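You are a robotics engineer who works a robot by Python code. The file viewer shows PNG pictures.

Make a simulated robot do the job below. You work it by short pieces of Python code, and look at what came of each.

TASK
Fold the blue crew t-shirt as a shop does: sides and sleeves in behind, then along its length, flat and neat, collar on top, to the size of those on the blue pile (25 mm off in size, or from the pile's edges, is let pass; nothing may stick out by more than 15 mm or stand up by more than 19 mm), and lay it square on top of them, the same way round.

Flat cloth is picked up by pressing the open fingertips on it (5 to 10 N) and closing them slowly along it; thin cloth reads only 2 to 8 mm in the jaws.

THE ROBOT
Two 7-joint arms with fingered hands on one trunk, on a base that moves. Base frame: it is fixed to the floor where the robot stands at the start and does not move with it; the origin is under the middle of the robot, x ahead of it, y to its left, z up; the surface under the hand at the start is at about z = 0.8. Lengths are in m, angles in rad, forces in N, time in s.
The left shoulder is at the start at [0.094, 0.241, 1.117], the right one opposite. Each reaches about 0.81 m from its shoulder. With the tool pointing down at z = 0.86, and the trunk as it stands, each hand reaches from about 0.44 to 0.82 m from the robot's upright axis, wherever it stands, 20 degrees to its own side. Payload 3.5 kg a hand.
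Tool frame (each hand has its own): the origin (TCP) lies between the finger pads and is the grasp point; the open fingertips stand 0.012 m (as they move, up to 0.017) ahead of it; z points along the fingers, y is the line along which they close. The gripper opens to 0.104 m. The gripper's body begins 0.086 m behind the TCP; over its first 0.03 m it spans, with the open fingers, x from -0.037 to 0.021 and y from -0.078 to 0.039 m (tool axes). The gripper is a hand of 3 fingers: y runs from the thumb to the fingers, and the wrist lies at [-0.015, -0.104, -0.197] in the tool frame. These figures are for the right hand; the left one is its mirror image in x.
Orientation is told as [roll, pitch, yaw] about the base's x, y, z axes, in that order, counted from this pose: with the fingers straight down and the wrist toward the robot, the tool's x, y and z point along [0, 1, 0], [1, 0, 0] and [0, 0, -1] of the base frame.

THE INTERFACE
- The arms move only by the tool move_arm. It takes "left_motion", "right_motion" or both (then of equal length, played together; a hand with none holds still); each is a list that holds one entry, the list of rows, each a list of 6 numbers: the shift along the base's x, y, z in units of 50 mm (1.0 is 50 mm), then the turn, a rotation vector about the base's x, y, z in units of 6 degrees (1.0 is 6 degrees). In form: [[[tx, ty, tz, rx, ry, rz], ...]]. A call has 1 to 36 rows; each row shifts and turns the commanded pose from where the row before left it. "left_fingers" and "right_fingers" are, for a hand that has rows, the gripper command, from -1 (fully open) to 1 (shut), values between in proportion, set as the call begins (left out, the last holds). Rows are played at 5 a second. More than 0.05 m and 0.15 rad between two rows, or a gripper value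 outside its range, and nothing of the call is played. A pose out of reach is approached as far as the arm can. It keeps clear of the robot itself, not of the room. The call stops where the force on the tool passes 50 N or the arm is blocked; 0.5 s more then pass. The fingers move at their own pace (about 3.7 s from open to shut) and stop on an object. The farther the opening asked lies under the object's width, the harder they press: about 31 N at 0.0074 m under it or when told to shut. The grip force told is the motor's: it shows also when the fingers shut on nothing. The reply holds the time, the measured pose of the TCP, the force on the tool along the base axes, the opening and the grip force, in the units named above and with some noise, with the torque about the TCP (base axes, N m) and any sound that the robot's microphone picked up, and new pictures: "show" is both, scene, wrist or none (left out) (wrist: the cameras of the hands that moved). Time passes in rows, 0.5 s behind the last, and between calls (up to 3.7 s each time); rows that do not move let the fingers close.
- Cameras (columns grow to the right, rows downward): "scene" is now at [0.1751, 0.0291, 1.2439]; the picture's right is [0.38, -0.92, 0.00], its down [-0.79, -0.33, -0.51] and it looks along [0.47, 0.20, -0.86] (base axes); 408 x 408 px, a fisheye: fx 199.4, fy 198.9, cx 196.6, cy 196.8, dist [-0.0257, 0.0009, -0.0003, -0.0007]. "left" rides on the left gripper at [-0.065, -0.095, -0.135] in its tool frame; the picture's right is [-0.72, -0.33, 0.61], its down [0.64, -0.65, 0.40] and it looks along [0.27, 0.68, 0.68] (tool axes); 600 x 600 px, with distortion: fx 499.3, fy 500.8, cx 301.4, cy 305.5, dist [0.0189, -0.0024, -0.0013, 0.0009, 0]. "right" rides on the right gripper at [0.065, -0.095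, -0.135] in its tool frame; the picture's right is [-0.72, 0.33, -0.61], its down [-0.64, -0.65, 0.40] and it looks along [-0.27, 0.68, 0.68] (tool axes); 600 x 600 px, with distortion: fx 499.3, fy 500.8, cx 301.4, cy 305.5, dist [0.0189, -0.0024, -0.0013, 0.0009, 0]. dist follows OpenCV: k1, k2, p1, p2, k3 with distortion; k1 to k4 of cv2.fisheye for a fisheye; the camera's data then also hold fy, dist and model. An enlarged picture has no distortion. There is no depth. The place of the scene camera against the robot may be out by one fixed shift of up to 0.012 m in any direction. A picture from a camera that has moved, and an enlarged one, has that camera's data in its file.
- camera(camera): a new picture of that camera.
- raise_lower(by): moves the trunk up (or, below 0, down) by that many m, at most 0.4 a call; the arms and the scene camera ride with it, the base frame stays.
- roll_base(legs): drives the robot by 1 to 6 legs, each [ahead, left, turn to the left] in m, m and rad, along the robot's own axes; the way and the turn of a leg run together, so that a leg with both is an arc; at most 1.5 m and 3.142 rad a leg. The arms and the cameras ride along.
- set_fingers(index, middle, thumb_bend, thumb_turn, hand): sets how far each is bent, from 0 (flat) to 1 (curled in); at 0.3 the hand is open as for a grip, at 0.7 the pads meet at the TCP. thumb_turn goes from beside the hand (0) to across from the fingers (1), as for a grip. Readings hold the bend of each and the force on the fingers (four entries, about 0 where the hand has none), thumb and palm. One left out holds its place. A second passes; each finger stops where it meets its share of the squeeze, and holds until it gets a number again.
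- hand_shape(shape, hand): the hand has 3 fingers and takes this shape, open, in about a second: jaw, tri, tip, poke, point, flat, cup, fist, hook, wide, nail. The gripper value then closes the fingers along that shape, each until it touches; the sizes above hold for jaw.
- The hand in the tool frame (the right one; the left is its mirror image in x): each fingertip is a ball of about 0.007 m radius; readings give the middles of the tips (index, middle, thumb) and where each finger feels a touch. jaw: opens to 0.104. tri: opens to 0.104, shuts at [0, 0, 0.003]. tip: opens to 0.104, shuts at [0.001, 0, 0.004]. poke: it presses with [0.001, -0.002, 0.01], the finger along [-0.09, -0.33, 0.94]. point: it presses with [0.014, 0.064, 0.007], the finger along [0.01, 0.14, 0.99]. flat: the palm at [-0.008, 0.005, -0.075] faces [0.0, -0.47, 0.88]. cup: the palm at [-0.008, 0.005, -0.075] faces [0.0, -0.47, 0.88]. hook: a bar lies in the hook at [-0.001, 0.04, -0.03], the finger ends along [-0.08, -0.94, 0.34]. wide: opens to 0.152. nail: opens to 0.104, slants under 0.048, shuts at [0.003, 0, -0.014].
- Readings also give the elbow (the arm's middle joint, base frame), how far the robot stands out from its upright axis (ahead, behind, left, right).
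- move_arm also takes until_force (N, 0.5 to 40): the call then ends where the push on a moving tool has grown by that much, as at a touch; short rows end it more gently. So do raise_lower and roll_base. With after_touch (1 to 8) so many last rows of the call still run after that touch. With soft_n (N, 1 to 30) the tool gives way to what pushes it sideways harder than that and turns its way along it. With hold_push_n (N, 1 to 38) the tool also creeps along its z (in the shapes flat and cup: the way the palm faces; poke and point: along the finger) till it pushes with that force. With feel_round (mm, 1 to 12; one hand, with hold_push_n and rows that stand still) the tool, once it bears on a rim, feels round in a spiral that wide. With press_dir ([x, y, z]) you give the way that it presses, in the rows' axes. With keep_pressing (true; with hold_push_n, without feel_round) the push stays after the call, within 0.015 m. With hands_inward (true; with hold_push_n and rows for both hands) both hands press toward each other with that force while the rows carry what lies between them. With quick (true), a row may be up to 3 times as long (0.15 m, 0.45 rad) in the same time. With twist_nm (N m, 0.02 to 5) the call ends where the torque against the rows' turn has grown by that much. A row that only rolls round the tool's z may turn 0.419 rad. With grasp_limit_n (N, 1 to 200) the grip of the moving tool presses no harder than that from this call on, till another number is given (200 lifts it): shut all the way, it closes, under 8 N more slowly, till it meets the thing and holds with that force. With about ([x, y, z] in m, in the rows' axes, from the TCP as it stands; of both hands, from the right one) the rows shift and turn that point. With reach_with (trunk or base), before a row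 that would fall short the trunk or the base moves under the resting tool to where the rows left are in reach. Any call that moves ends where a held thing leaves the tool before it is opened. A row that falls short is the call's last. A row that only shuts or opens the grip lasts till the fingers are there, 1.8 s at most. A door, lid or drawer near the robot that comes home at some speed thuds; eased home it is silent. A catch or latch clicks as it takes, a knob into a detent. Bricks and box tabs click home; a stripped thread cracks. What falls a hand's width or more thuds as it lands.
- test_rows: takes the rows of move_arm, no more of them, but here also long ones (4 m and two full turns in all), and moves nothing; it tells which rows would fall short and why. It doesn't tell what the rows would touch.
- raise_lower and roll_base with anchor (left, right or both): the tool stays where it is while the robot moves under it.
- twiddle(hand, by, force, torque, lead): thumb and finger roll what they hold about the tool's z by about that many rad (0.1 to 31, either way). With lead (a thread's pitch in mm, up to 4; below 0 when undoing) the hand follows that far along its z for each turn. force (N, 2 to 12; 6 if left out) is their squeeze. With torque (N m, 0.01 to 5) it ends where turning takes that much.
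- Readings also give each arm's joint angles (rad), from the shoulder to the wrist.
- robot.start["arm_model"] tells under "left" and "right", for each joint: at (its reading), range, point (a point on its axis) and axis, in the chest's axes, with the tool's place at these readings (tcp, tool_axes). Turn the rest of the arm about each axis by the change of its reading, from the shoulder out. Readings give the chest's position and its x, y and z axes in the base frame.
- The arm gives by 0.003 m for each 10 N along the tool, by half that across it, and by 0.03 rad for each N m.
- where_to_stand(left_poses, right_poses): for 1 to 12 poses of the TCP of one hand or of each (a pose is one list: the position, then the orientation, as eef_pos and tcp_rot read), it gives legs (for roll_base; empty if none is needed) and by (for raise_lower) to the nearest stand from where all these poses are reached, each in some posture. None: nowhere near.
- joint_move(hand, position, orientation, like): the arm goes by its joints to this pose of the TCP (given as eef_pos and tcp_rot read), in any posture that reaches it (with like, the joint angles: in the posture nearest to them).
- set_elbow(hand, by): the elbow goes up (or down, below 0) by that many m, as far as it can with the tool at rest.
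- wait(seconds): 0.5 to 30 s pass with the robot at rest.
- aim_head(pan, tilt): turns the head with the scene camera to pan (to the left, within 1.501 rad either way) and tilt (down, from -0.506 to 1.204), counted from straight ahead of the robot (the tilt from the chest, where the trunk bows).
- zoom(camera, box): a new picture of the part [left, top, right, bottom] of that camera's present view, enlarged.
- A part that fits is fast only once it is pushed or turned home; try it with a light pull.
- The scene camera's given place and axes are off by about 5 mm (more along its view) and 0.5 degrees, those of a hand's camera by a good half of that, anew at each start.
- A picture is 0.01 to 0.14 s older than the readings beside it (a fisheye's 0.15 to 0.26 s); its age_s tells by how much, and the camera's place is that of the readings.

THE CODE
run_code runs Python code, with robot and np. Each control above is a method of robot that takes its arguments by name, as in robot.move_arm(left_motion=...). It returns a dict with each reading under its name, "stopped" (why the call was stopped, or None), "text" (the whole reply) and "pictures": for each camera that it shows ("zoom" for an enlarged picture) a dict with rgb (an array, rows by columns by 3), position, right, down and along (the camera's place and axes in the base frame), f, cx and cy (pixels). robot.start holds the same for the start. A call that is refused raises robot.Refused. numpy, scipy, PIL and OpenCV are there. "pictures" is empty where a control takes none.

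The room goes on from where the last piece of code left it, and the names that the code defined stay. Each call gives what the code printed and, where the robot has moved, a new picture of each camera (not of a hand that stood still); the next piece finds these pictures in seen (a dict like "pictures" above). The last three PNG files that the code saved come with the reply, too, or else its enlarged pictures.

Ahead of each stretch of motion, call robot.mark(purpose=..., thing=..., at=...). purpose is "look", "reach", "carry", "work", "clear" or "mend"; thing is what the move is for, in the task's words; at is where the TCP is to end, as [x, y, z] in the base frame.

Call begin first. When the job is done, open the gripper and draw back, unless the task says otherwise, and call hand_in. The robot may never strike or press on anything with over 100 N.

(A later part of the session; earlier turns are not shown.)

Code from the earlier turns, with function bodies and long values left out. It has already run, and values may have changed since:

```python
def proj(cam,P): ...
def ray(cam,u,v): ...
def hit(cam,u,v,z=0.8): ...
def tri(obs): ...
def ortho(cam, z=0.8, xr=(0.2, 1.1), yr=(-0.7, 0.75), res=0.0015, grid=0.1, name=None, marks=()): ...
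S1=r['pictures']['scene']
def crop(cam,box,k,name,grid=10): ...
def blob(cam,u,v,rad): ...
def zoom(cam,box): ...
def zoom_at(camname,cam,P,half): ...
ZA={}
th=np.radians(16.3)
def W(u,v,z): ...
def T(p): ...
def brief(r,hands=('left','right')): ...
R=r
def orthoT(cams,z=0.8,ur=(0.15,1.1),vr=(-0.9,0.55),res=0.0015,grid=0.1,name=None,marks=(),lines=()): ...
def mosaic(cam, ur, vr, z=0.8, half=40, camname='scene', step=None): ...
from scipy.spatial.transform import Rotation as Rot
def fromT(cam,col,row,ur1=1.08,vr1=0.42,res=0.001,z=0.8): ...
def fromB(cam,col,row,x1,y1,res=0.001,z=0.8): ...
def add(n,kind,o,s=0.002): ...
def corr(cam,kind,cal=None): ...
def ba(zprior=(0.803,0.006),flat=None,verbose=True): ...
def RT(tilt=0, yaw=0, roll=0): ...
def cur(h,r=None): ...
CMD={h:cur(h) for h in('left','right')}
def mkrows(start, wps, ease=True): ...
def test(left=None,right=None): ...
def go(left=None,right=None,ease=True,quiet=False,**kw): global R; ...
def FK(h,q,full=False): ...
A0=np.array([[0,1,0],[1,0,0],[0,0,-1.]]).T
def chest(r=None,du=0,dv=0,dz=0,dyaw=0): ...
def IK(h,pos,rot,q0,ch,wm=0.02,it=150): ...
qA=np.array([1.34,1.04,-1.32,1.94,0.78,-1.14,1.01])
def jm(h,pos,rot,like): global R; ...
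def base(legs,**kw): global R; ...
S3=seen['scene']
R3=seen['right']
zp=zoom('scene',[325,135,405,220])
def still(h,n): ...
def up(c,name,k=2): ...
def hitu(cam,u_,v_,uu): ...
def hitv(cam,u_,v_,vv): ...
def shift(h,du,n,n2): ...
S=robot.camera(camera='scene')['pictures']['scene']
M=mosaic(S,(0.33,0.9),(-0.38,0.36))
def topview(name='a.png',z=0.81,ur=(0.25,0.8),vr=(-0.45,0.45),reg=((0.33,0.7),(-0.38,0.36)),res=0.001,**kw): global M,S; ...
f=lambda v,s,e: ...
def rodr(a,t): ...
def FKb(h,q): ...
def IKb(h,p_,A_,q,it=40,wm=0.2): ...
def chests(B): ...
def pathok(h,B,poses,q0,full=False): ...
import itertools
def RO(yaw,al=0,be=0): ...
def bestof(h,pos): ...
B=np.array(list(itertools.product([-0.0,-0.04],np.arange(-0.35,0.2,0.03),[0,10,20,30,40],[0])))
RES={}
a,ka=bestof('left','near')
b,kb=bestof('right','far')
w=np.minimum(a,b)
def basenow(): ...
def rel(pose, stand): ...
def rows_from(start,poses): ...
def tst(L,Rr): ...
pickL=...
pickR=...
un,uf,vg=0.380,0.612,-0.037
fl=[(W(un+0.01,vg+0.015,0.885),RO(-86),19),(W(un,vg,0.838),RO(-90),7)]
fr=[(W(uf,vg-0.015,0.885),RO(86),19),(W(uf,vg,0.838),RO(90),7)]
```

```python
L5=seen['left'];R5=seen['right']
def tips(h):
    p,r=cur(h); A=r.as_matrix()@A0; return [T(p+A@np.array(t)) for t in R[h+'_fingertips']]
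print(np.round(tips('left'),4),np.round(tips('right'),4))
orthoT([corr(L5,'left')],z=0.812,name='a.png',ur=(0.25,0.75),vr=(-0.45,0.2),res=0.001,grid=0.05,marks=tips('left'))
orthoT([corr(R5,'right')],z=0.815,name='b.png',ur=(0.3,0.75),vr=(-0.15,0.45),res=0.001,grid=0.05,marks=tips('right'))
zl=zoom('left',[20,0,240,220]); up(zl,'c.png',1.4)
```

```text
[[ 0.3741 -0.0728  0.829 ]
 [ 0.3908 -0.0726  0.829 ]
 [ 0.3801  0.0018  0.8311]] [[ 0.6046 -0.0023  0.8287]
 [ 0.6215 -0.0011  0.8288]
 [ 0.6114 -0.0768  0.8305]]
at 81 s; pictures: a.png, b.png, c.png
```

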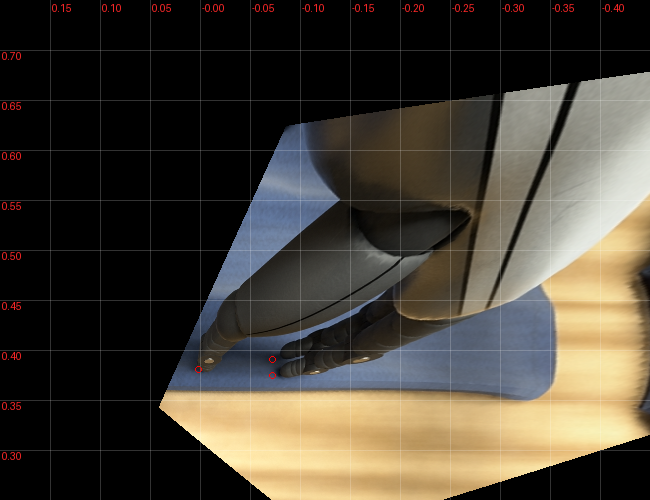

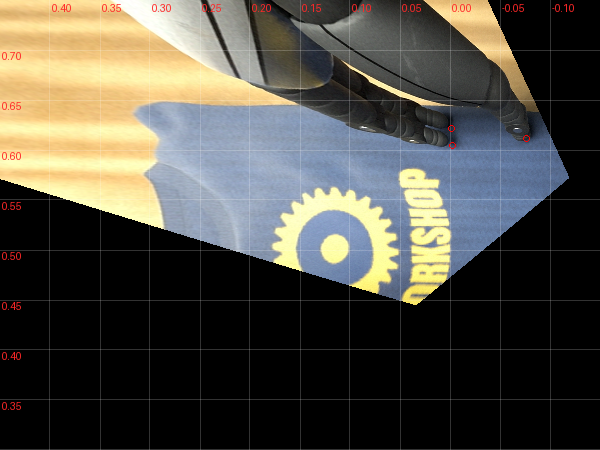

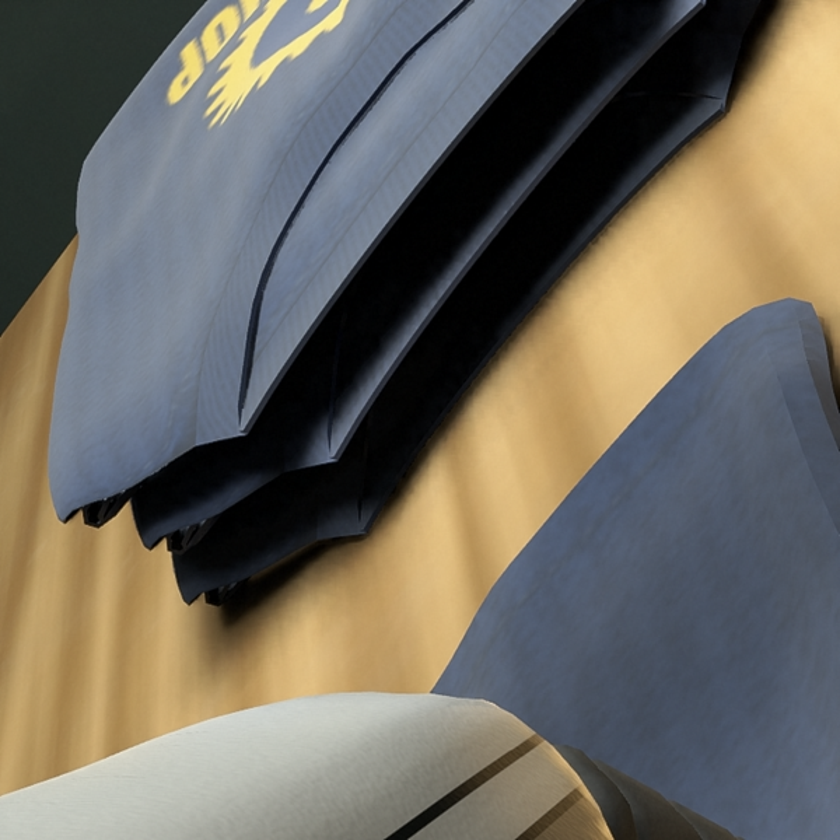

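```python
cL=corr(zl,'left'); cA=corr(ZA['pile_collar'],'scene')
for n,a,b in(('nF',(243/1.4,433/1.4),(52,190)),('shF',(62/1.4,521/1.4),(20,115))):
    p,e=tri([(cL,*a),(cA,*b)]); print(n,T(p).round(4),np.round(e,4))
p,e=tri([(cL,243/1.4,433/1.4),(corr(R3,'right'),391,597)]); print('nF',T(p).round(4),np.round(e,4))
go(still('left',7),still('right',7),hold_push_n=8)
def shiftv(h,dv,n,n2): 
    p=CMD[h][0]+W(0,dv,0); return [(p,CMD[h][1],n),(p,CMD[h][1],n2)]
robot.mark(purpose='work',thing='blue t-shirt, fold along its length',at=list(W(0.35,0.17,1.19)))
go(shiftv('left',0.028,11,3),shiftv('right',0.028,11,3),ease=False,hold_push_n=8,left_fingers=1.0,right_fingers=1.0)
print(R['left_fingertips'],R['right_fingertips'])
zb=zoom('scene',[130,110,290,250]); up(zb,'b.png')
```

```text
nF [ 0.4828 -0.4617  0.8414] [0.0001 0.0001]
shF [ 0.5454 -0.5002  0.8523] [0.0005 0.0005]
nF [ 0.4838 -0.4659  0.8404] [0.0004 0.0004]
t 82.6 stopped None base [-0.0038, -0.0027, 0.288] chest [0.0656, 0.0197, 1.1208]
left T [ 0.3798 -0.0371  0.8156] rot [0.005, 0.005, -1.281] F [0.4, 0.5, 3.9] w 0.0592 gf 0.0 ff [0.0, 0.0, 0.1, 0.0, 0.0, 0.0] elbow [0.348 0.342 0.998] q [1.337, 0.431, -1.445, 1.979, 1.218, -1.028, -0.077]
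right T [ 0.6116 -0.0379  0.8158] rot [-0.004, 0.0, 1.857] F [0.5, -1.4, 5.9] w 0.0596 gf 0.1 ff [0.0, 0.1, 0.0, 0.1, 0.0, 0.1] elbow [ 0.374 -0.263  1.016] q [1.389, 0.161, -1.031, 0.81, 1.539, -1.3, -1.107]
["left joints allow a turn about the tool's z of: [3.142, -1.571]", "right joints allow a turn about the tool's z of: [2.793, -0.175]"]
t 85.9 stopped None base [-0.0038, -0.0027, 0.288] chest [0.0652, 0.0195, 1.1207]
left T [ 0.379  -0.0105  0.8159] rot [0.005, 0.004, -1.281] F [0.8, -1.0, 8.8] w 0.0 gf 30.5 ff [0.0, 0.0, 0.1, 0.0, 0.1, 0.0] elbow [0.338 0.367 1.   ] q [1.328, 0.52, -1.435, 2.033, 1.246, -1.018, -0.117]
right T [ 0.6111 -0.01    0.8155] rot [-0.002, 0.004, 1.855] F [-1.5, -1.3, 7.0] w 0.0 gf 30.6 ff [0.1, 0.0, 0.1, 0.0, 0.1, 0.0] elbow [ 0.377 -0.239  1.02 ] q [1.405, 0.082, -1.037, 0.74, 1.518, -1.281, -1.098]
["left joints allow a turn about the tool's z of: [3.142, -1.571]", "right joints allow a turn about the tool's z of: [2.618, -0.175]"]
[[-0.0067, 0.0033, 0.0042], [0.0118, 0.0048, 0.0041], [0.0004, -0.013, 0.0044]] [[0.0063, -0.0005, 0.0028], [-0.012, 0.002, 0.0027], [-0.0015, -0.0174, 0.0031]]
at 86 s; pictures: scene, right, left, b.png
```

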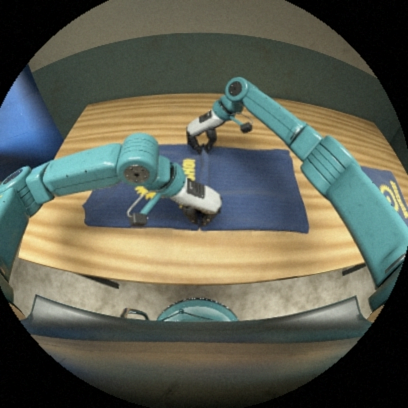

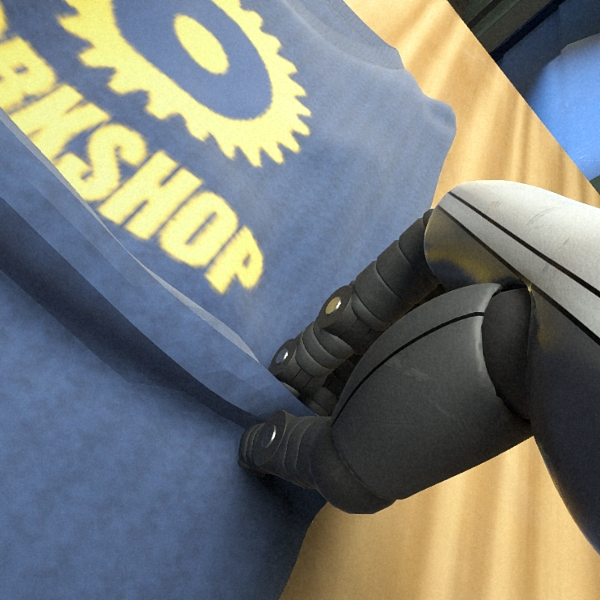

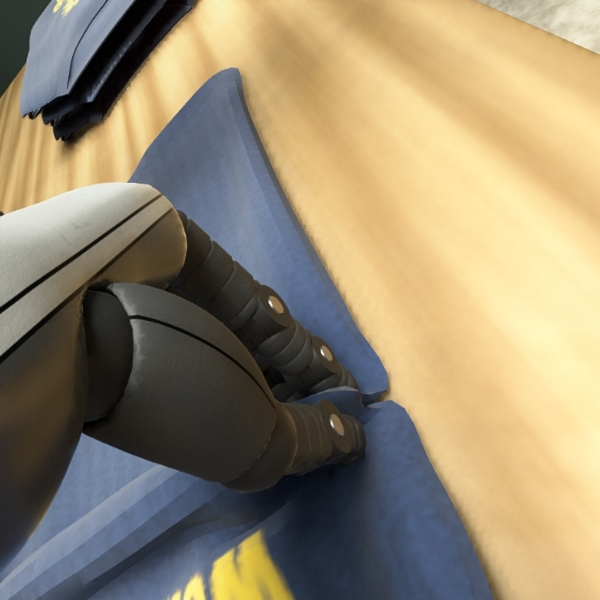

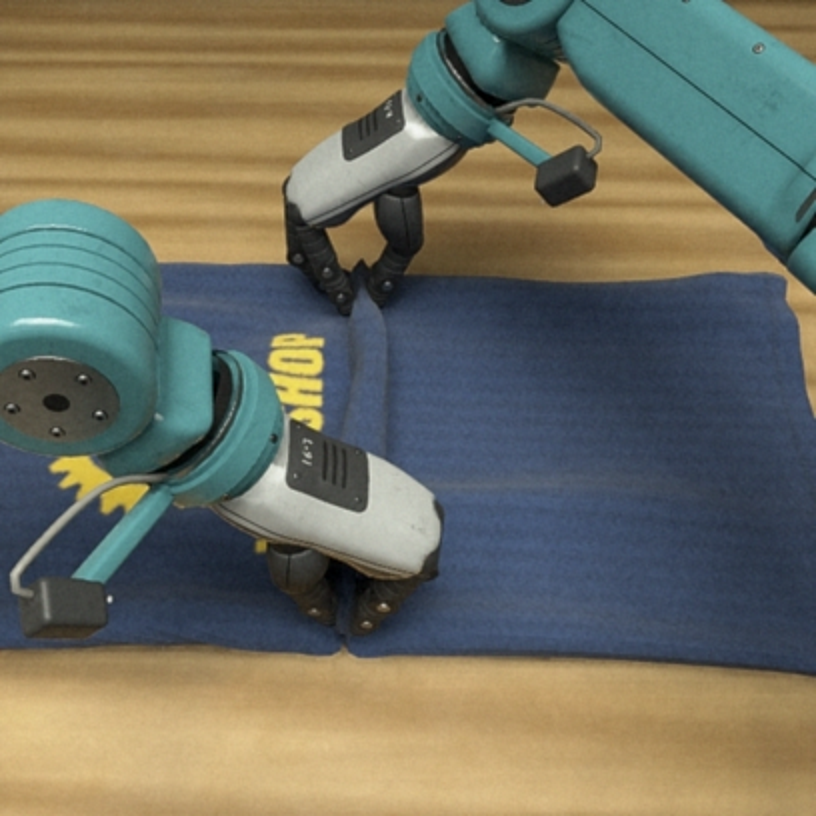

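```python
fl=[(W(0.378,-0.002,0.838),RO(-90),4),(W(0.377,0.06,0.935),RO(-90,-3),8)]
fr=[(W(0.612,-0.002,0.838),RO(90),4),(W(0.613,0.06,0.935),RO(90,10,6),8)]
test(fl,fr)
go(fl,fr)
zb=zoom('scene',[80,80,290,260]); up(zb,'b.png')
```

```text
every row is in reach
left fingertips at the last pose, as now bent (base frame): [[0.34, 0.16, 0.927], [0.357, 0.163, 0.927], [0.341, 0.176, 0.926]]
right fingertips at the last pose, as now bent (base frame): [[0.566, 0.228, 0.927], [0.583, 0.235, 0.928], [0.578, 0.214, 0.925]]
t 89.0 stopped None base [-0.0038, -0.0027, 0.288] chest [0.0663, 0.02, 1.1206]
left T [0.3775 0.0613 0.9307] rot [-0.002, -0.042, -1.29] F [0.6, 0.5, -0.8] w 0.0 gf 31.5 ff [0.0, 0.0, 0.1, 0.0, 0.0, 0.0] elbow [0.315 0.434 1.057] q [1.478, 0.775, -1.204, 2.208, 1.625, -1.145, -0.206]
right T [0.6132 0.0593 0.9307] rot [-0.105, -0.168, 1.869] F [0.1, -1.3, -0.7] w 0.0 gf 30.7 ff [0.0, 0.1, 0.1, 0.0, 0.0, 0.0] elbow [ 0.384 -0.232  1.047] q [1.492, 0.052, -0.934, 0.925, 1.517, -1.255, -0.932]
["left joints allow a turn about the tool's z of: [3.142, -0.873]", "right joints allow a turn about the tool's z of: [2.618, -0.349]"]
at 90 s; pictures: scene, right, left, b.png
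```

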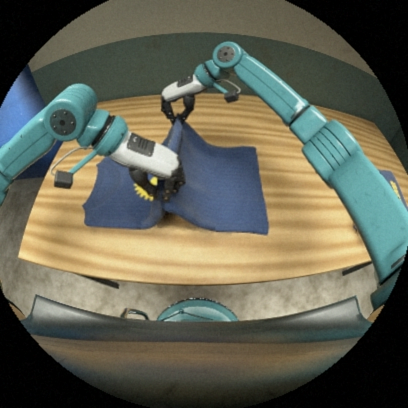

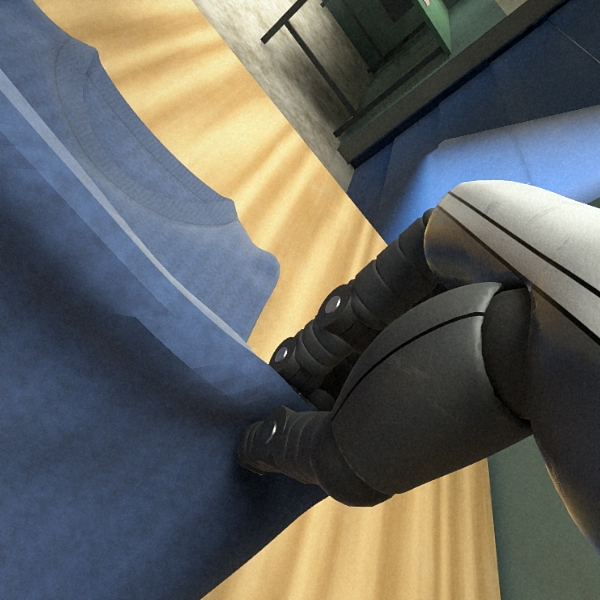

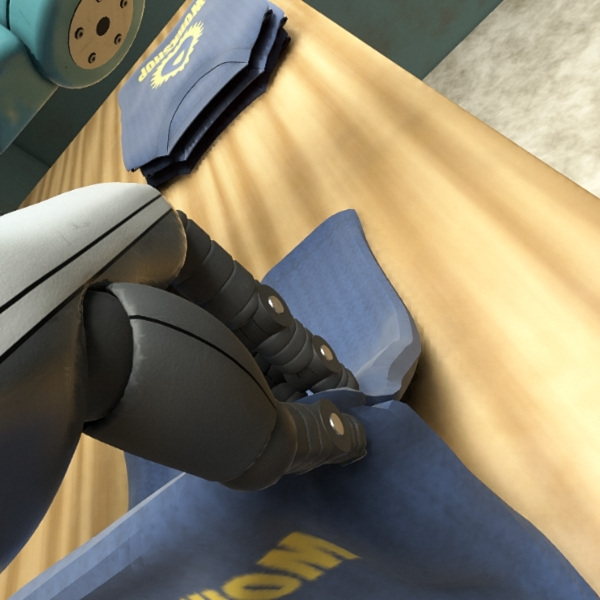

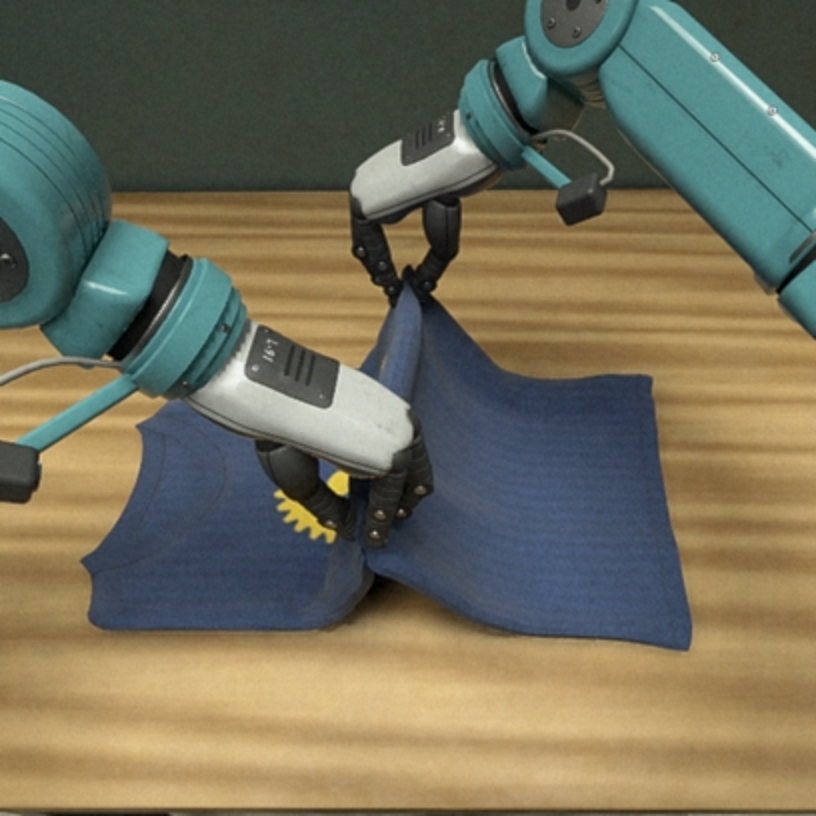

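```python
b,hd=basenow(); print(T(b),hd-th)
for dv,du in((0.20,0.36),(0.23,0.36),(0.25,0.36),(0.23,0.345)):
    topL=[(W(0.372,0.06+(dv-.06)*.55,1.06),RO(-90,-8)),(W(du,dv,1.21),RO(-90,-12))]
    topR=[(W(0.608,0.06+(dv-.06)*.55,1.06),RO(90,22,15)),(W(du+0.236,dv,1.21),RO(90,33,24))]
    stand=(T(b)[0]+0.2885-du,T(b)[1]-0.40-dv,0)
    lL=[(W(0.2885,-0.53,1.09),RO(-90,-3)),(W(0.2885,-0.66,0.965),RO(-90,8)),(W(0.2885,-0.81,0.875),RO(-90,18)),(W(0.2885,-0.835,0.91),RO(-90,14))]
    lR=[(W(0.5245,-0.53,1.09),RO(90,29,16)),(W(0.5245,-0.66,0.965),RO(90,25,8)),(W(0.5245,-0.81,0.875),RO(90,22,0)),(W(0.5245,-0.835,0.91),RO(90,18,0))]
    print(dv,du,np.round(stand,3),tst(topL+[rel(p,stand) for p in lL],topR+[rel(p,stand) for p in lR]))
    Bs=np.array([[stand[0],stand[1],0,0]])
    for h,ps in(('left',[(W(0.2885,-0.40,1.21),RO(-90,-12))]+lL),('right',[(W(0.5245,-0.40,1.21),RO(90,33,24))]+lR)):
        w,Q,_=pathok(h,Bs,ps,np.array(R[h+'_joint angles']),True); print('   ',h,w.round(2),Q[0,[0,-2]].round(2).tolist())
```

```text
[-0.00475115  0.00033736  0.        ] 0.0033856633049876295
0.2 0.36 [-0.076 -0.6    0.   ] every row is in reach
    left [-0.1] [[1.89, 0.97, -0.72, 1.82, 2.36, -1.65, -0.31], [1.69, -0.36, -1.56, 1.26, 1.46, -1.26, 0.05]]
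    right [0.16] [[1.96, -0.24, -0.83, 0.59, 1.8, -1.06, -1.1], [1.27, 0.56, -0.73, 0.88, 1.92, -1.55, -1.43]]
0.23 0.36 [-0.076 -0.63   0.   ] every row is in reach
    left [0.11] [[1.89, 1.04, -0.73, 1.77, 2.4, -1.7, -0.38], [1.69, -0.25, -1.56, 1.42, 1.45, -1.26, 0.1]]
    right [-0.31] [[2.09, -0.38, -0.74, 0.21, 1.82, -1.07, -1.29], [1.25, 0.53, -0.72, 0.94, 1.89, -1.5, -1.37]]
0.25 0.36 [-0.076 -0.65   0.   ] right hand would fall short: row 2 (row 2: joint 2 at its end (1 is at the shoulder); short by 0.023 m and 0.035 rad; another posture of the arm reaches the last pose; wi
    left [0.18] [[1.9, 1.08, -0.74, 1.74, 2.42, -1.74, -0.43], [1.69, -0.18, -1.56, 1.51, 1.45, -1.26, 0.12]]
    right [-9.79] [[2.13, -0.38, -0.67, 0.09, 1.8, -1.05, -1.35], [2.95, -0.38, -0.99, 0.05, 1.47, -1.99, -2.98]]
0.23 0.345 [-0.061 -0.63   0.   ] every row is in reach
    left [0.11] [[1.88, 1.06, -0.69, 1.82, 2.42, -1.7, -0.35], [1.7, -0.25, -1.57, 1.47, 1.44, -1.26, 0.16]]
    right [0.1] [[1.99, -0.3, -0.88, 0.57, 1.82, -1.0, -1.08], [1.21, 0.59, -0.75, 1.07, 1.93, -1.45, -1.32]]
at 91 s; pictures: scene
```

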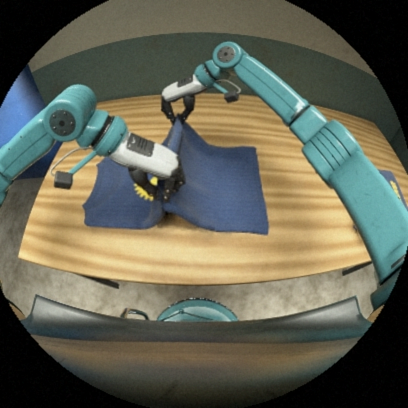

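```python
dv,du=0.22,0.338
fl=[(W(0.368,0.15,1.06),RO(-90,-5)),(W(du,dv,1.21),RO(-90,-6))]
fr=[(W(0.604,0.15,1.06),RO(90,22,13)),(W(du+0.236,dv,1.21),RO(90,33,18))]
fl=[fl[0]+(10,),fl[1]+(13,)]; fr=[fr[0]+(10,),fr[1]+(13,)]
t=robot.test_rows(left_motion=[mkrows(CMD['left'],fl)],right_motion=[mkrows(CMD['right'],fr)]); print(t['text'])
if 'every row' in t['text']:
    go(fl,fr)
    zb=zoom('scene',[20,40,260,280]); up(zb,'b.png')
```

```text
every row is in reach
left fingertips at the last pose, as now bent (base frame): [[0.257, 0.302, 1.202], [0.275, 0.306, 1.202], [0.259, 0.319, 1.2]]
right fingertips at the last pose, as now bent (base frame): [[0.484, 0.372, 1.201], [0.499, 0.379, 1.206], [0.496, 0.362, 1.194]]
t 95.6 stopped None base [-0.0038, -0.0027, 0.288] chest [0.0663, 0.0198, 1.1211]
left T [0.338  0.2216 1.2053] rot [-0.004, -0.096, -1.286] F [0.7, -0.3, -1.1] w 0.0 gf 31.3 ff [0.0, 0.1, 0.0, 0.1, 0.0, 0.0] elbow [0.255 0.488 1.172] q [1.979, 1.018, -0.784, 1.847, 2.398, -1.731, -0.297]
right T [0.5744 0.219  1.2049] rot [-0.367, -0.544, 2.051] F [-0.1, -1.8, -0.5] w 0.0 gf 31.1 ff [0.0, 0.0, 0.0, 0.1, 0.0, 0.0] elbow [ 0.364 -0.153  1.212] q [2.084, -0.197, -1.288, 0.613, 2.309, -0.918, -1.058]
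["left joints allow a turn about the tool's z of: [1.047, -2.443]", "right joints allow a turn about the tool's z of: [1.92, 0.0]"]
at 96 s; pictures: scene, right, left, b.png
```

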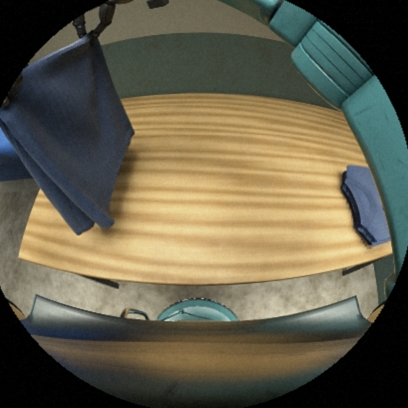

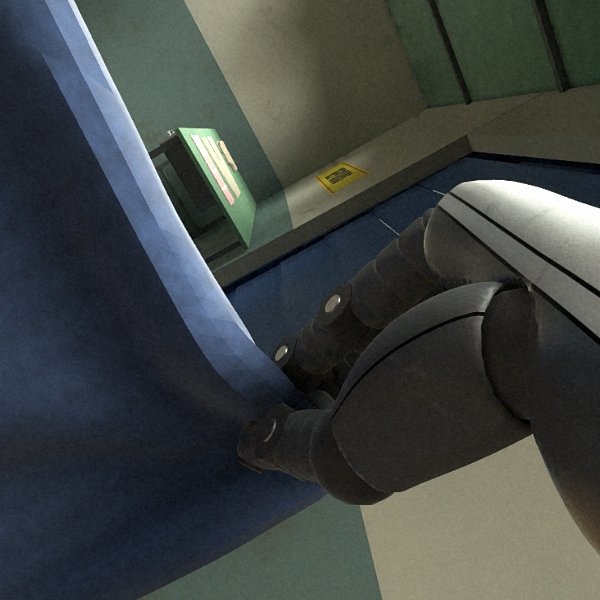

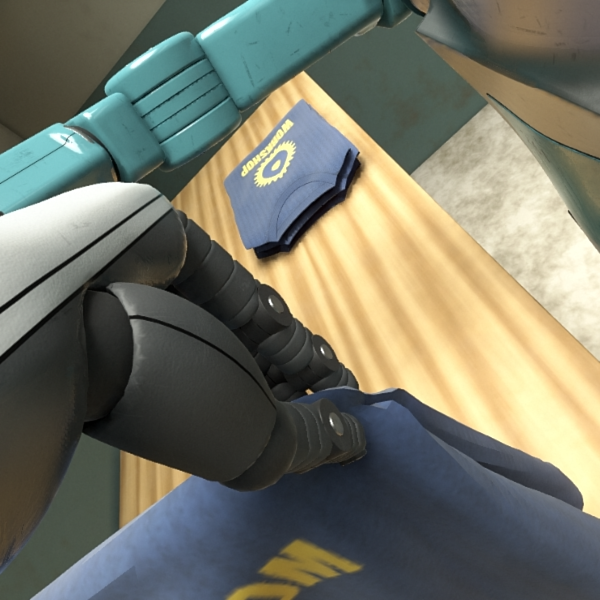

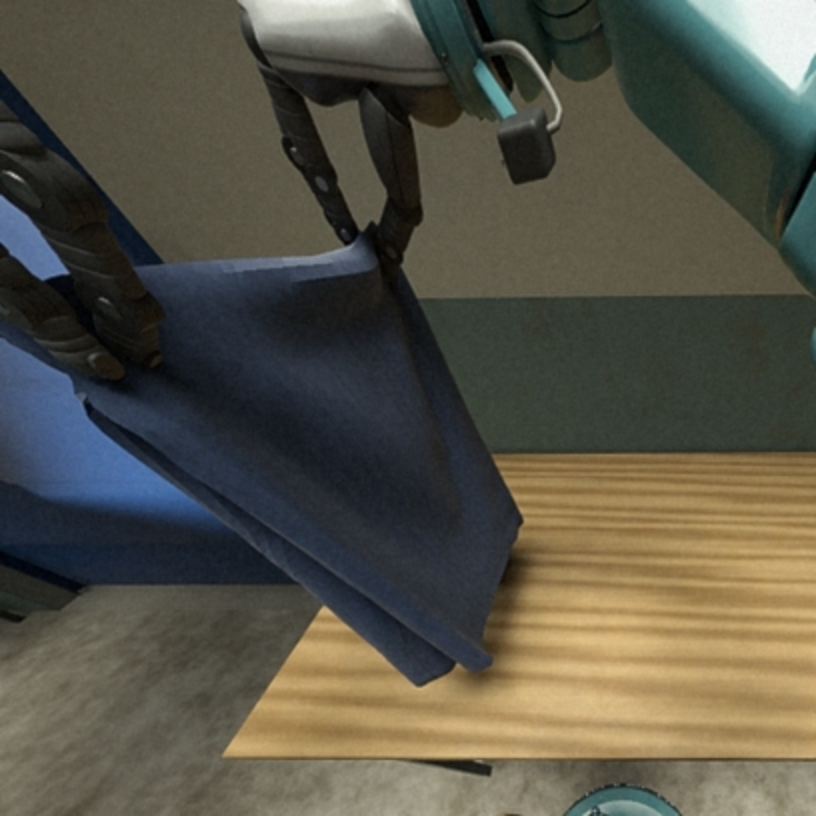

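```python
c=corr(zb,'scene')
for n,p,zs in(('hemN',(490,665),(0.89,0.905,0.92)),('shN',(418,685),(0.87,0.885,0.9)),('hemF',(521,520),(0.89,0.905,0.92))):
    print(n,[T(hit(c,p[0]/2,p[1]/2,z)).round(3) for z in zs])
zl2=zoom('left',[205,85,385,265]); crop(zl2,(0,0,600,600),1,'a.png',grid=50)
orthoT([corr(zl2,'left')],z=0.847,name='c.png',ur=(0.2,0.7),vr=(-0.95,-0.38),res=0.0007,grid=0.05)
ze=zoom('scene',[60,120,160,245]); up(ze,'b.png')
```

```text
hemN [array([0.331, 0.172, 0.89 ]), array([0.324, 0.164, 0.905]), array([0.318, 0.157, 0.92 ])]
shN [array([0.311, 0.27 , 0.87 ]), array([0.306, 0.259, 0.885]), array([0.3  , 0.248, 0.9  ])]
hemF [array([0.619, 0.185, 0.89 ]), array([0.6  , 0.177, 0.905]), array([0.581, 0.169, 0.92 ])]
at 100 s; pictures: a.png, c.png, b.png
```

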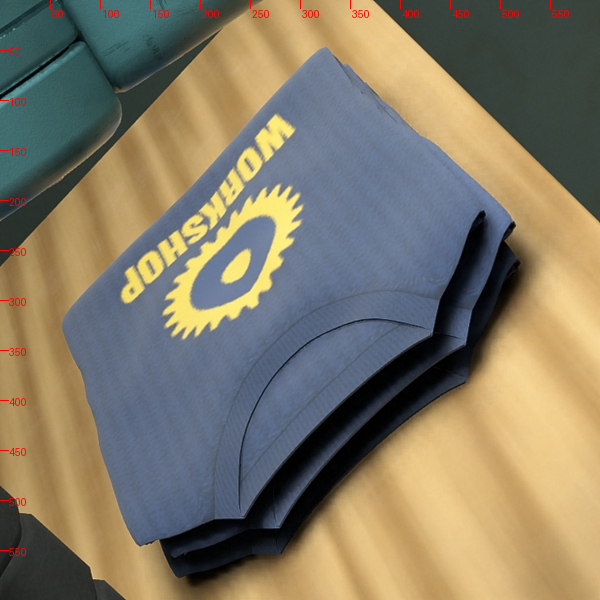

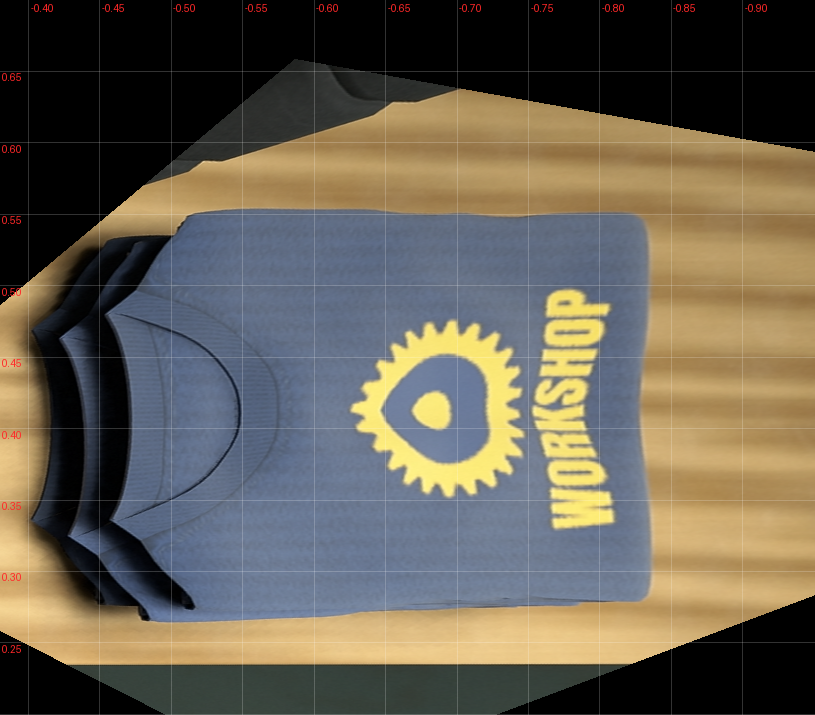

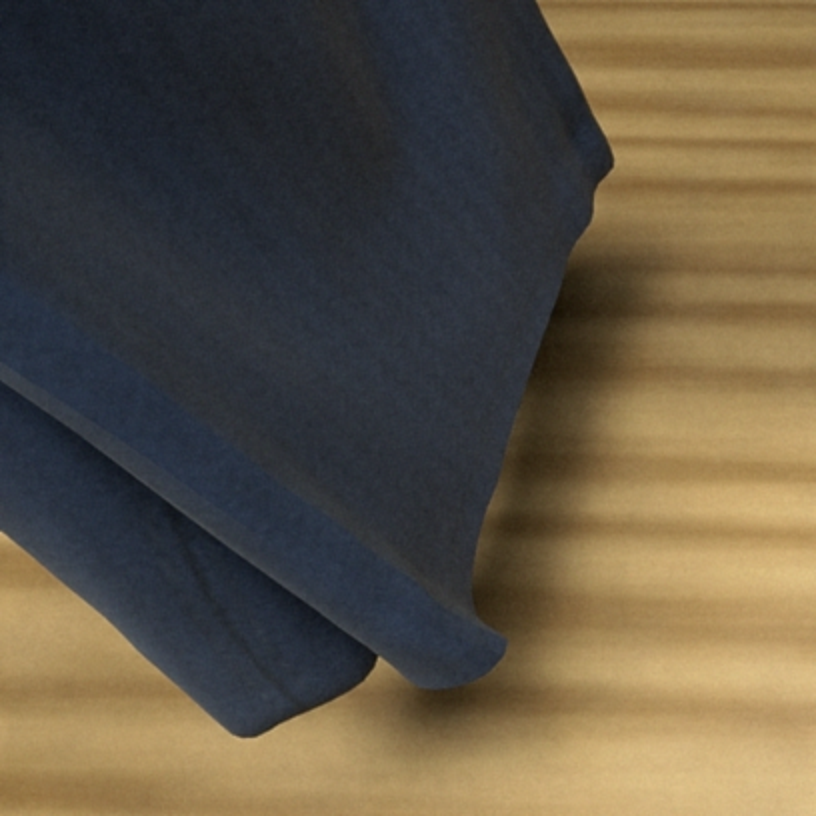

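```python
c=corr(S3,'scene')
for p in[(342,262),(355,255),(372,265),(370,240),(380,300),(120,272)]: print(p,T(hit(c,*p,0.0)).round(2))
c=corr(S1,'scene')
for p in[(283,180),(318,205),(267,208)]: print(p,T(hit(c,*p,0.0)).round(2))
print(R['stands out'])
cl=corr(zl2,'left'); cs=corr(zp,'scene'); cP=corr(ZA['pile_print'],'scene')
p,e=tri([(cl,325,47),(cs,363,384)]); print('endN',T(p).round(3),np.round(e,4))
p,e=tri([(cl,63,322),(cP,122,114),(cs,284,312)]); print('endF',T(p).round(3),np.round(e,4))
p,e=tri([(cl,434,334),(corr(ZA['pile_collar'],'scene'),236,286)]); print('nN',T(p).round(3),np.round(e,4))
p,e=tri([(cl,484,212),(corr(ZA['pile_collar'],'scene'),370,283)]); print('shN',T(p).round(3),np.round(e,4))
```

```text
(342, 262) [ 0.27 -1.1   0.  ]
(355, 255) [ 0.3  -1.26  0.  ]
(372, 265) [ 0.18 -1.47  0.  ]
(370, 240) [ 0.4  -1.52  0.  ]
(380, 300) [-0.16 -1.51  0.  ]
(120, 272) [0.28 0.51 0.  ]
(283, 180) [ 0.29 -1.5   0.  ]
(318, 205) [-0.11 -1.45  0.  ]
(267, 208) [ 0.27 -1.11  0.  ]
[0.62, 0.24, 0.56, 0.3]
endN [ 0.28  -0.814  0.852] [0.0006 0.0006]
endF [ 0.548 -0.821  0.851] [0.0032 0.0015 0.0033]
nN [ 0.336 -0.461  0.844] [0.0001 0.0001]
shN [ 0.273 -0.512  0.847] [0.0008 0.0008]
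at 100 s; pictures: none, as the robot has not moved
```

```python
robot.mark(purpose='carry',thing='blue t-shirt onto the blue pile',at=list(W(0.2885,-0.807,0.875)))
b,hd=basenow(); d=W(-0.0495,-0.63,0); loc=Rot.from_euler('z',-hd).apply(d)
off={h:CMD[h][0]-cur(h)[0] for h in CMD}; print(loc,off)
base([[float(loc[0]),float(loc[1]),0]])
zb=zoom('scene',[20,60,300,300]); up(zb,'b.png')
```

```text
[-0.0516148  -0.62983026  0.        ] {'left': array([ 0.00046751, -0.00157749,  0.0047    ]), 'right': array([-0.00061844,  0.00085986,  0.0051    ])}
t 103.4 stopped None base [0.1247, -0.6301, 0.279] chest [0.1947, -0.6097, 1.1211]
left T [ 0.2875 -0.4218  1.2049] rot [-0.004, -0.098, -1.299] F [0.9, 0.5, -0.6] w 0.0 gf 31.2 ff [0.1, 0.0, 0.0, 0.1, 0.0, 0.1] elbow [ 0.208 -0.156  1.172] q [1.979, 1.018, -0.784, 1.847, 2.396, -1.731, -0.298]
right T [ 0.5231 -0.4268  1.2052] rot [-0.367, -0.543, 2.04] F [-0.1, -1.1, -0.7] w 0.0 gf 31.0 ff [0.1, 0.0, 0.1, 0.0, 0.0, 0.1] elbow [ 0.308 -0.796  1.212] q [2.086, -0.199, -1.286, 0.611, 2.309, -0.92, -1.058]
at 104 s; pictures: scene, right, left, b.png
```

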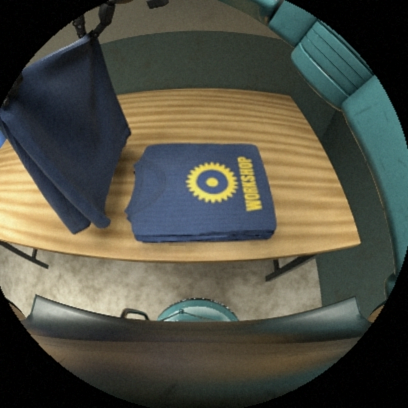

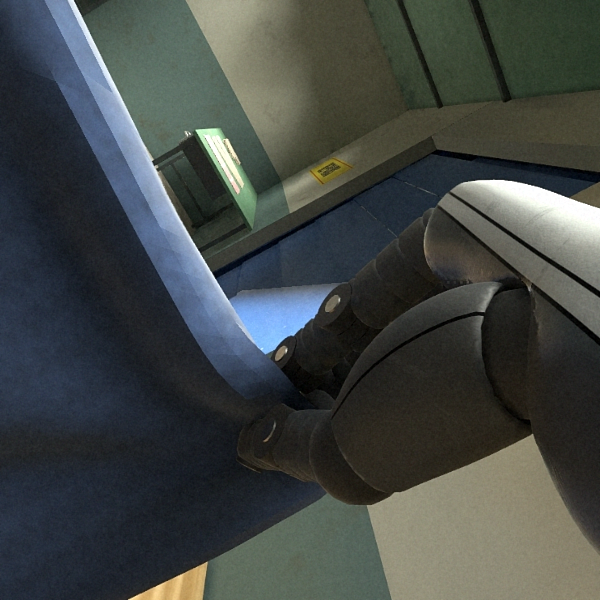

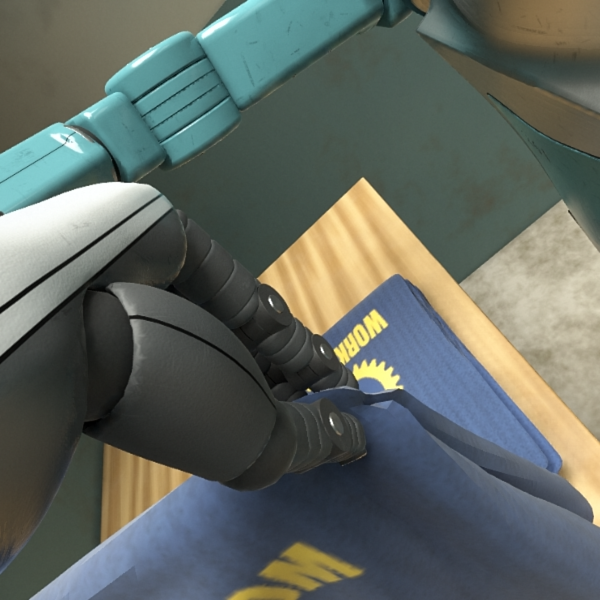

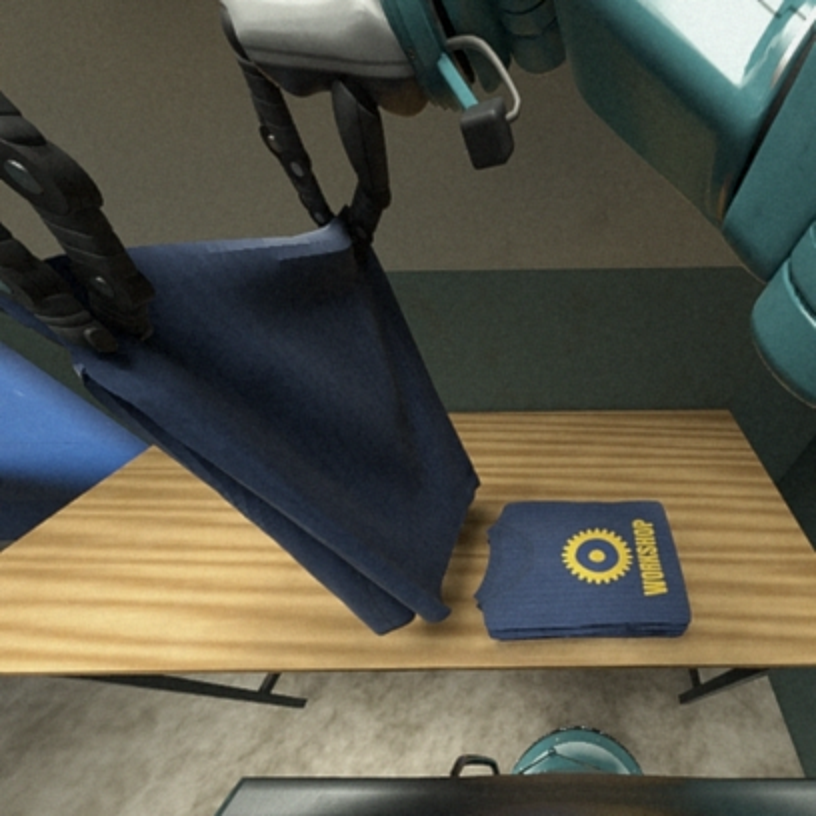

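```python
topview('a.png',z=0.847,ur=(0.2,0.65),vr=(-0.92,-0.38),reg=((0.25,0.58),(-0.85,-0.44)),res=0.0006)
Spile=[S]+M
zf=zoom('scene',[60,115,150,245]); up(zf,'b.png')
zn=zoom('scene',[120,205,290,255]); up(zn,'c.png',2)
c=corr(zb,'scene')
for n,p,us in(('hemN',(448,614),(0.265,0.275,0.285)),('shN',(378,634),(0.255,0.265,0.275)),('hemF',(479,485),(0.54,0.55,0.56))):
    print(n,[T(hitu(c,p[0]/2,p[1]/2,u_)).round(3) for u_ in us])
```

```text
hemN [array([ 0.265, -0.484,  0.93 ]), array([ 0.275, -0.472,  0.908]), array([ 0.285, -0.461,  0.886])]
shN [array([ 0.255, -0.375,  0.89 ]), array([ 0.265, -0.355,  0.864]), array([ 0.275, -0.335,  0.838])]
hemF [array([ 0.54 , -0.465,  0.905]), array([ 0.55 , -0.461,  0.897]), array([ 0.56 , -0.456,  0.889])]
at 106 s; pictures: a.png, b.png, c.png
```

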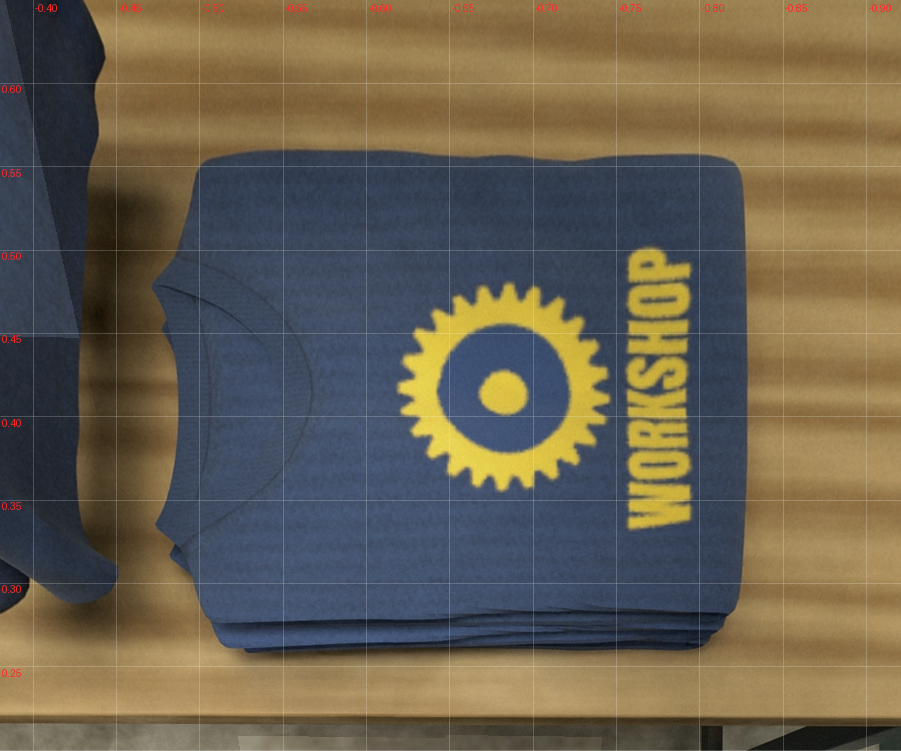

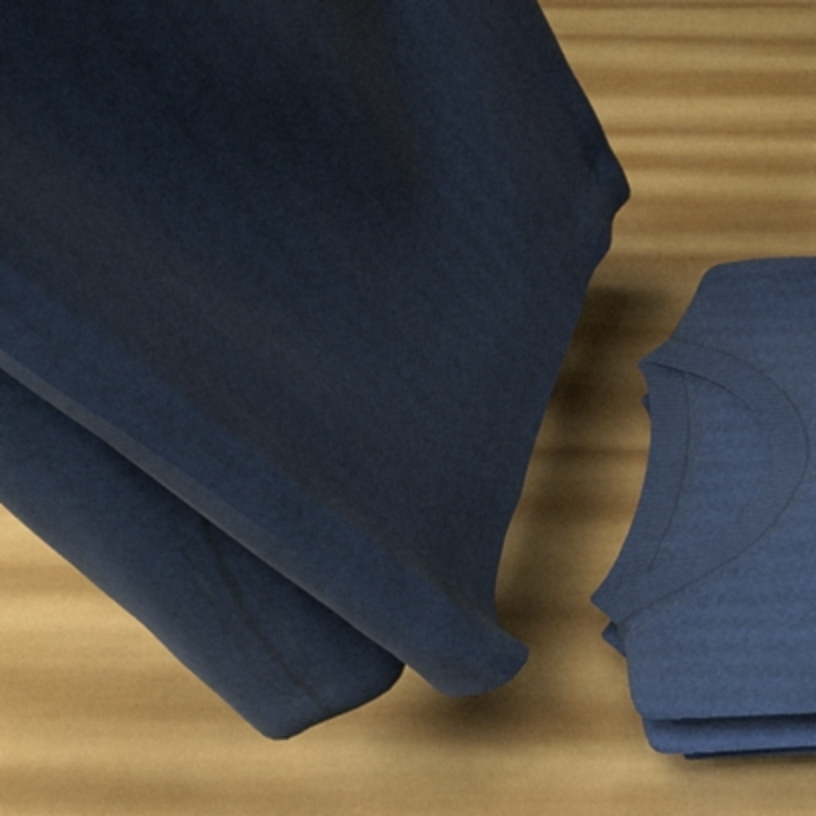

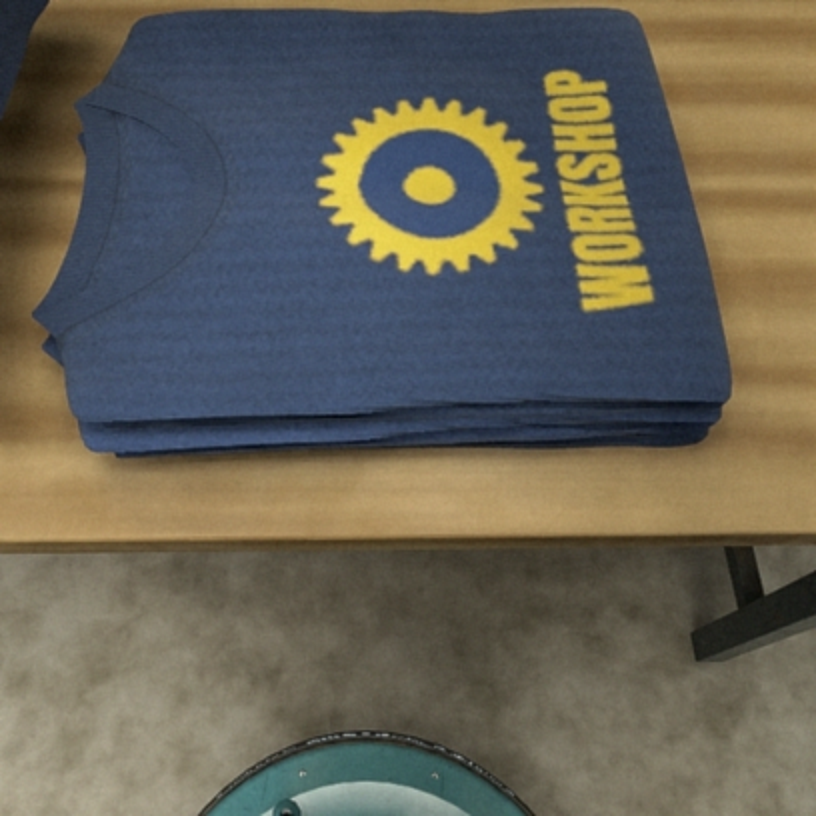

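```python
uN,uF=0.2905,0.5265
path=[(-0.425,1.155,4),(-0.447,1.131,3),(-0.52,1.11,5),(-0.62,1.035,8),(-0.715,0.948,8),(-0.775,0.90,7)]
oL=[(-6,0),(-5,0),(-1,0),(6,0),(13,0),(18,0)]; oR=[(32,16),(31,14),(29,11),(26,6),(24,2),(22,0)]
fl=[(W(uN,v,z),RO(-90,*o),n) for (v,z,n),o in zip(path,oL)]
fr=[(W(uF,v,z),RO(90,*o),n) for (v,z,n),o in zip(path,oR)]
print(tst([w[:2] for w in fl]+[(W(uN,-0.812,0.88),RO(-90,20)),(W(uN,-0.835,0.915),RO(-90,16))],[w[:2] for w in fr]+[(W(uF,-0.812,0.88),RO(90,22)),(W(uF,-0.835,0.915),RO(90,18))]))
t=robot.test_rows(left_motion=[mkrows(CMD['left'],fl)],right_motion=[mkrows(CMD['right'],fr)]); print(t['text'])
if 'every row' in t['text']:
    go(fl,fr)
    zb=zoom('scene',[90,110,300,270]); up(zb,'b.png')
```

```text
every row is in reach
every row is in reach
left fingertips at the last pose, as now bent (base frame): [[0.49, -0.667, 0.894], [0.509, -0.662, 0.895], [0.493, -0.65, 0.9]]
right fingertips at the last pose, as now bent (base frame): [[0.716, -0.596, 0.897], [0.732, -0.589, 0.895], [0.727, -0.609, 0.891]]
t 113.1 stopped None base [0.1248, -0.6305, 0.279] chest [0.1945, -0.6105, 1.1217]
left T [ 0.2905 -0.7756  0.9001] rot [0.003, 0.316, -1.283] F [0.5, 0.5, 0.4] w 0.0 gf 31.2 ff [0.0, 0.0, 0.0, 0.0, 0.0, 0.0] elbow [ 0.335 -0.459  1.112] q [1.756, -0.093, -1.545, 1.679, 1.478, -1.279, 0.22]
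right T [ 0.5262 -0.7749  0.9007] rot [0.002, -0.387, 1.855] F [-0.7, -0.4, 0.6] w 0.0 gf 30.8 ff [0.0, 0.0, 0.0, 0.1, 0.1, 0.0] elbow [ 0.28  -1.047  1.064] q [1.546, 0.663, -1.405, 1.152, 2.398, -1.143, -1.365]
["left joints allow a turn about the tool's z of: [1.047, -1.396]", "right joints allow a turn about the tool's z of: [0.873, -0.698]"]
at 114 s; pictures: scene, right, left, b.png
```

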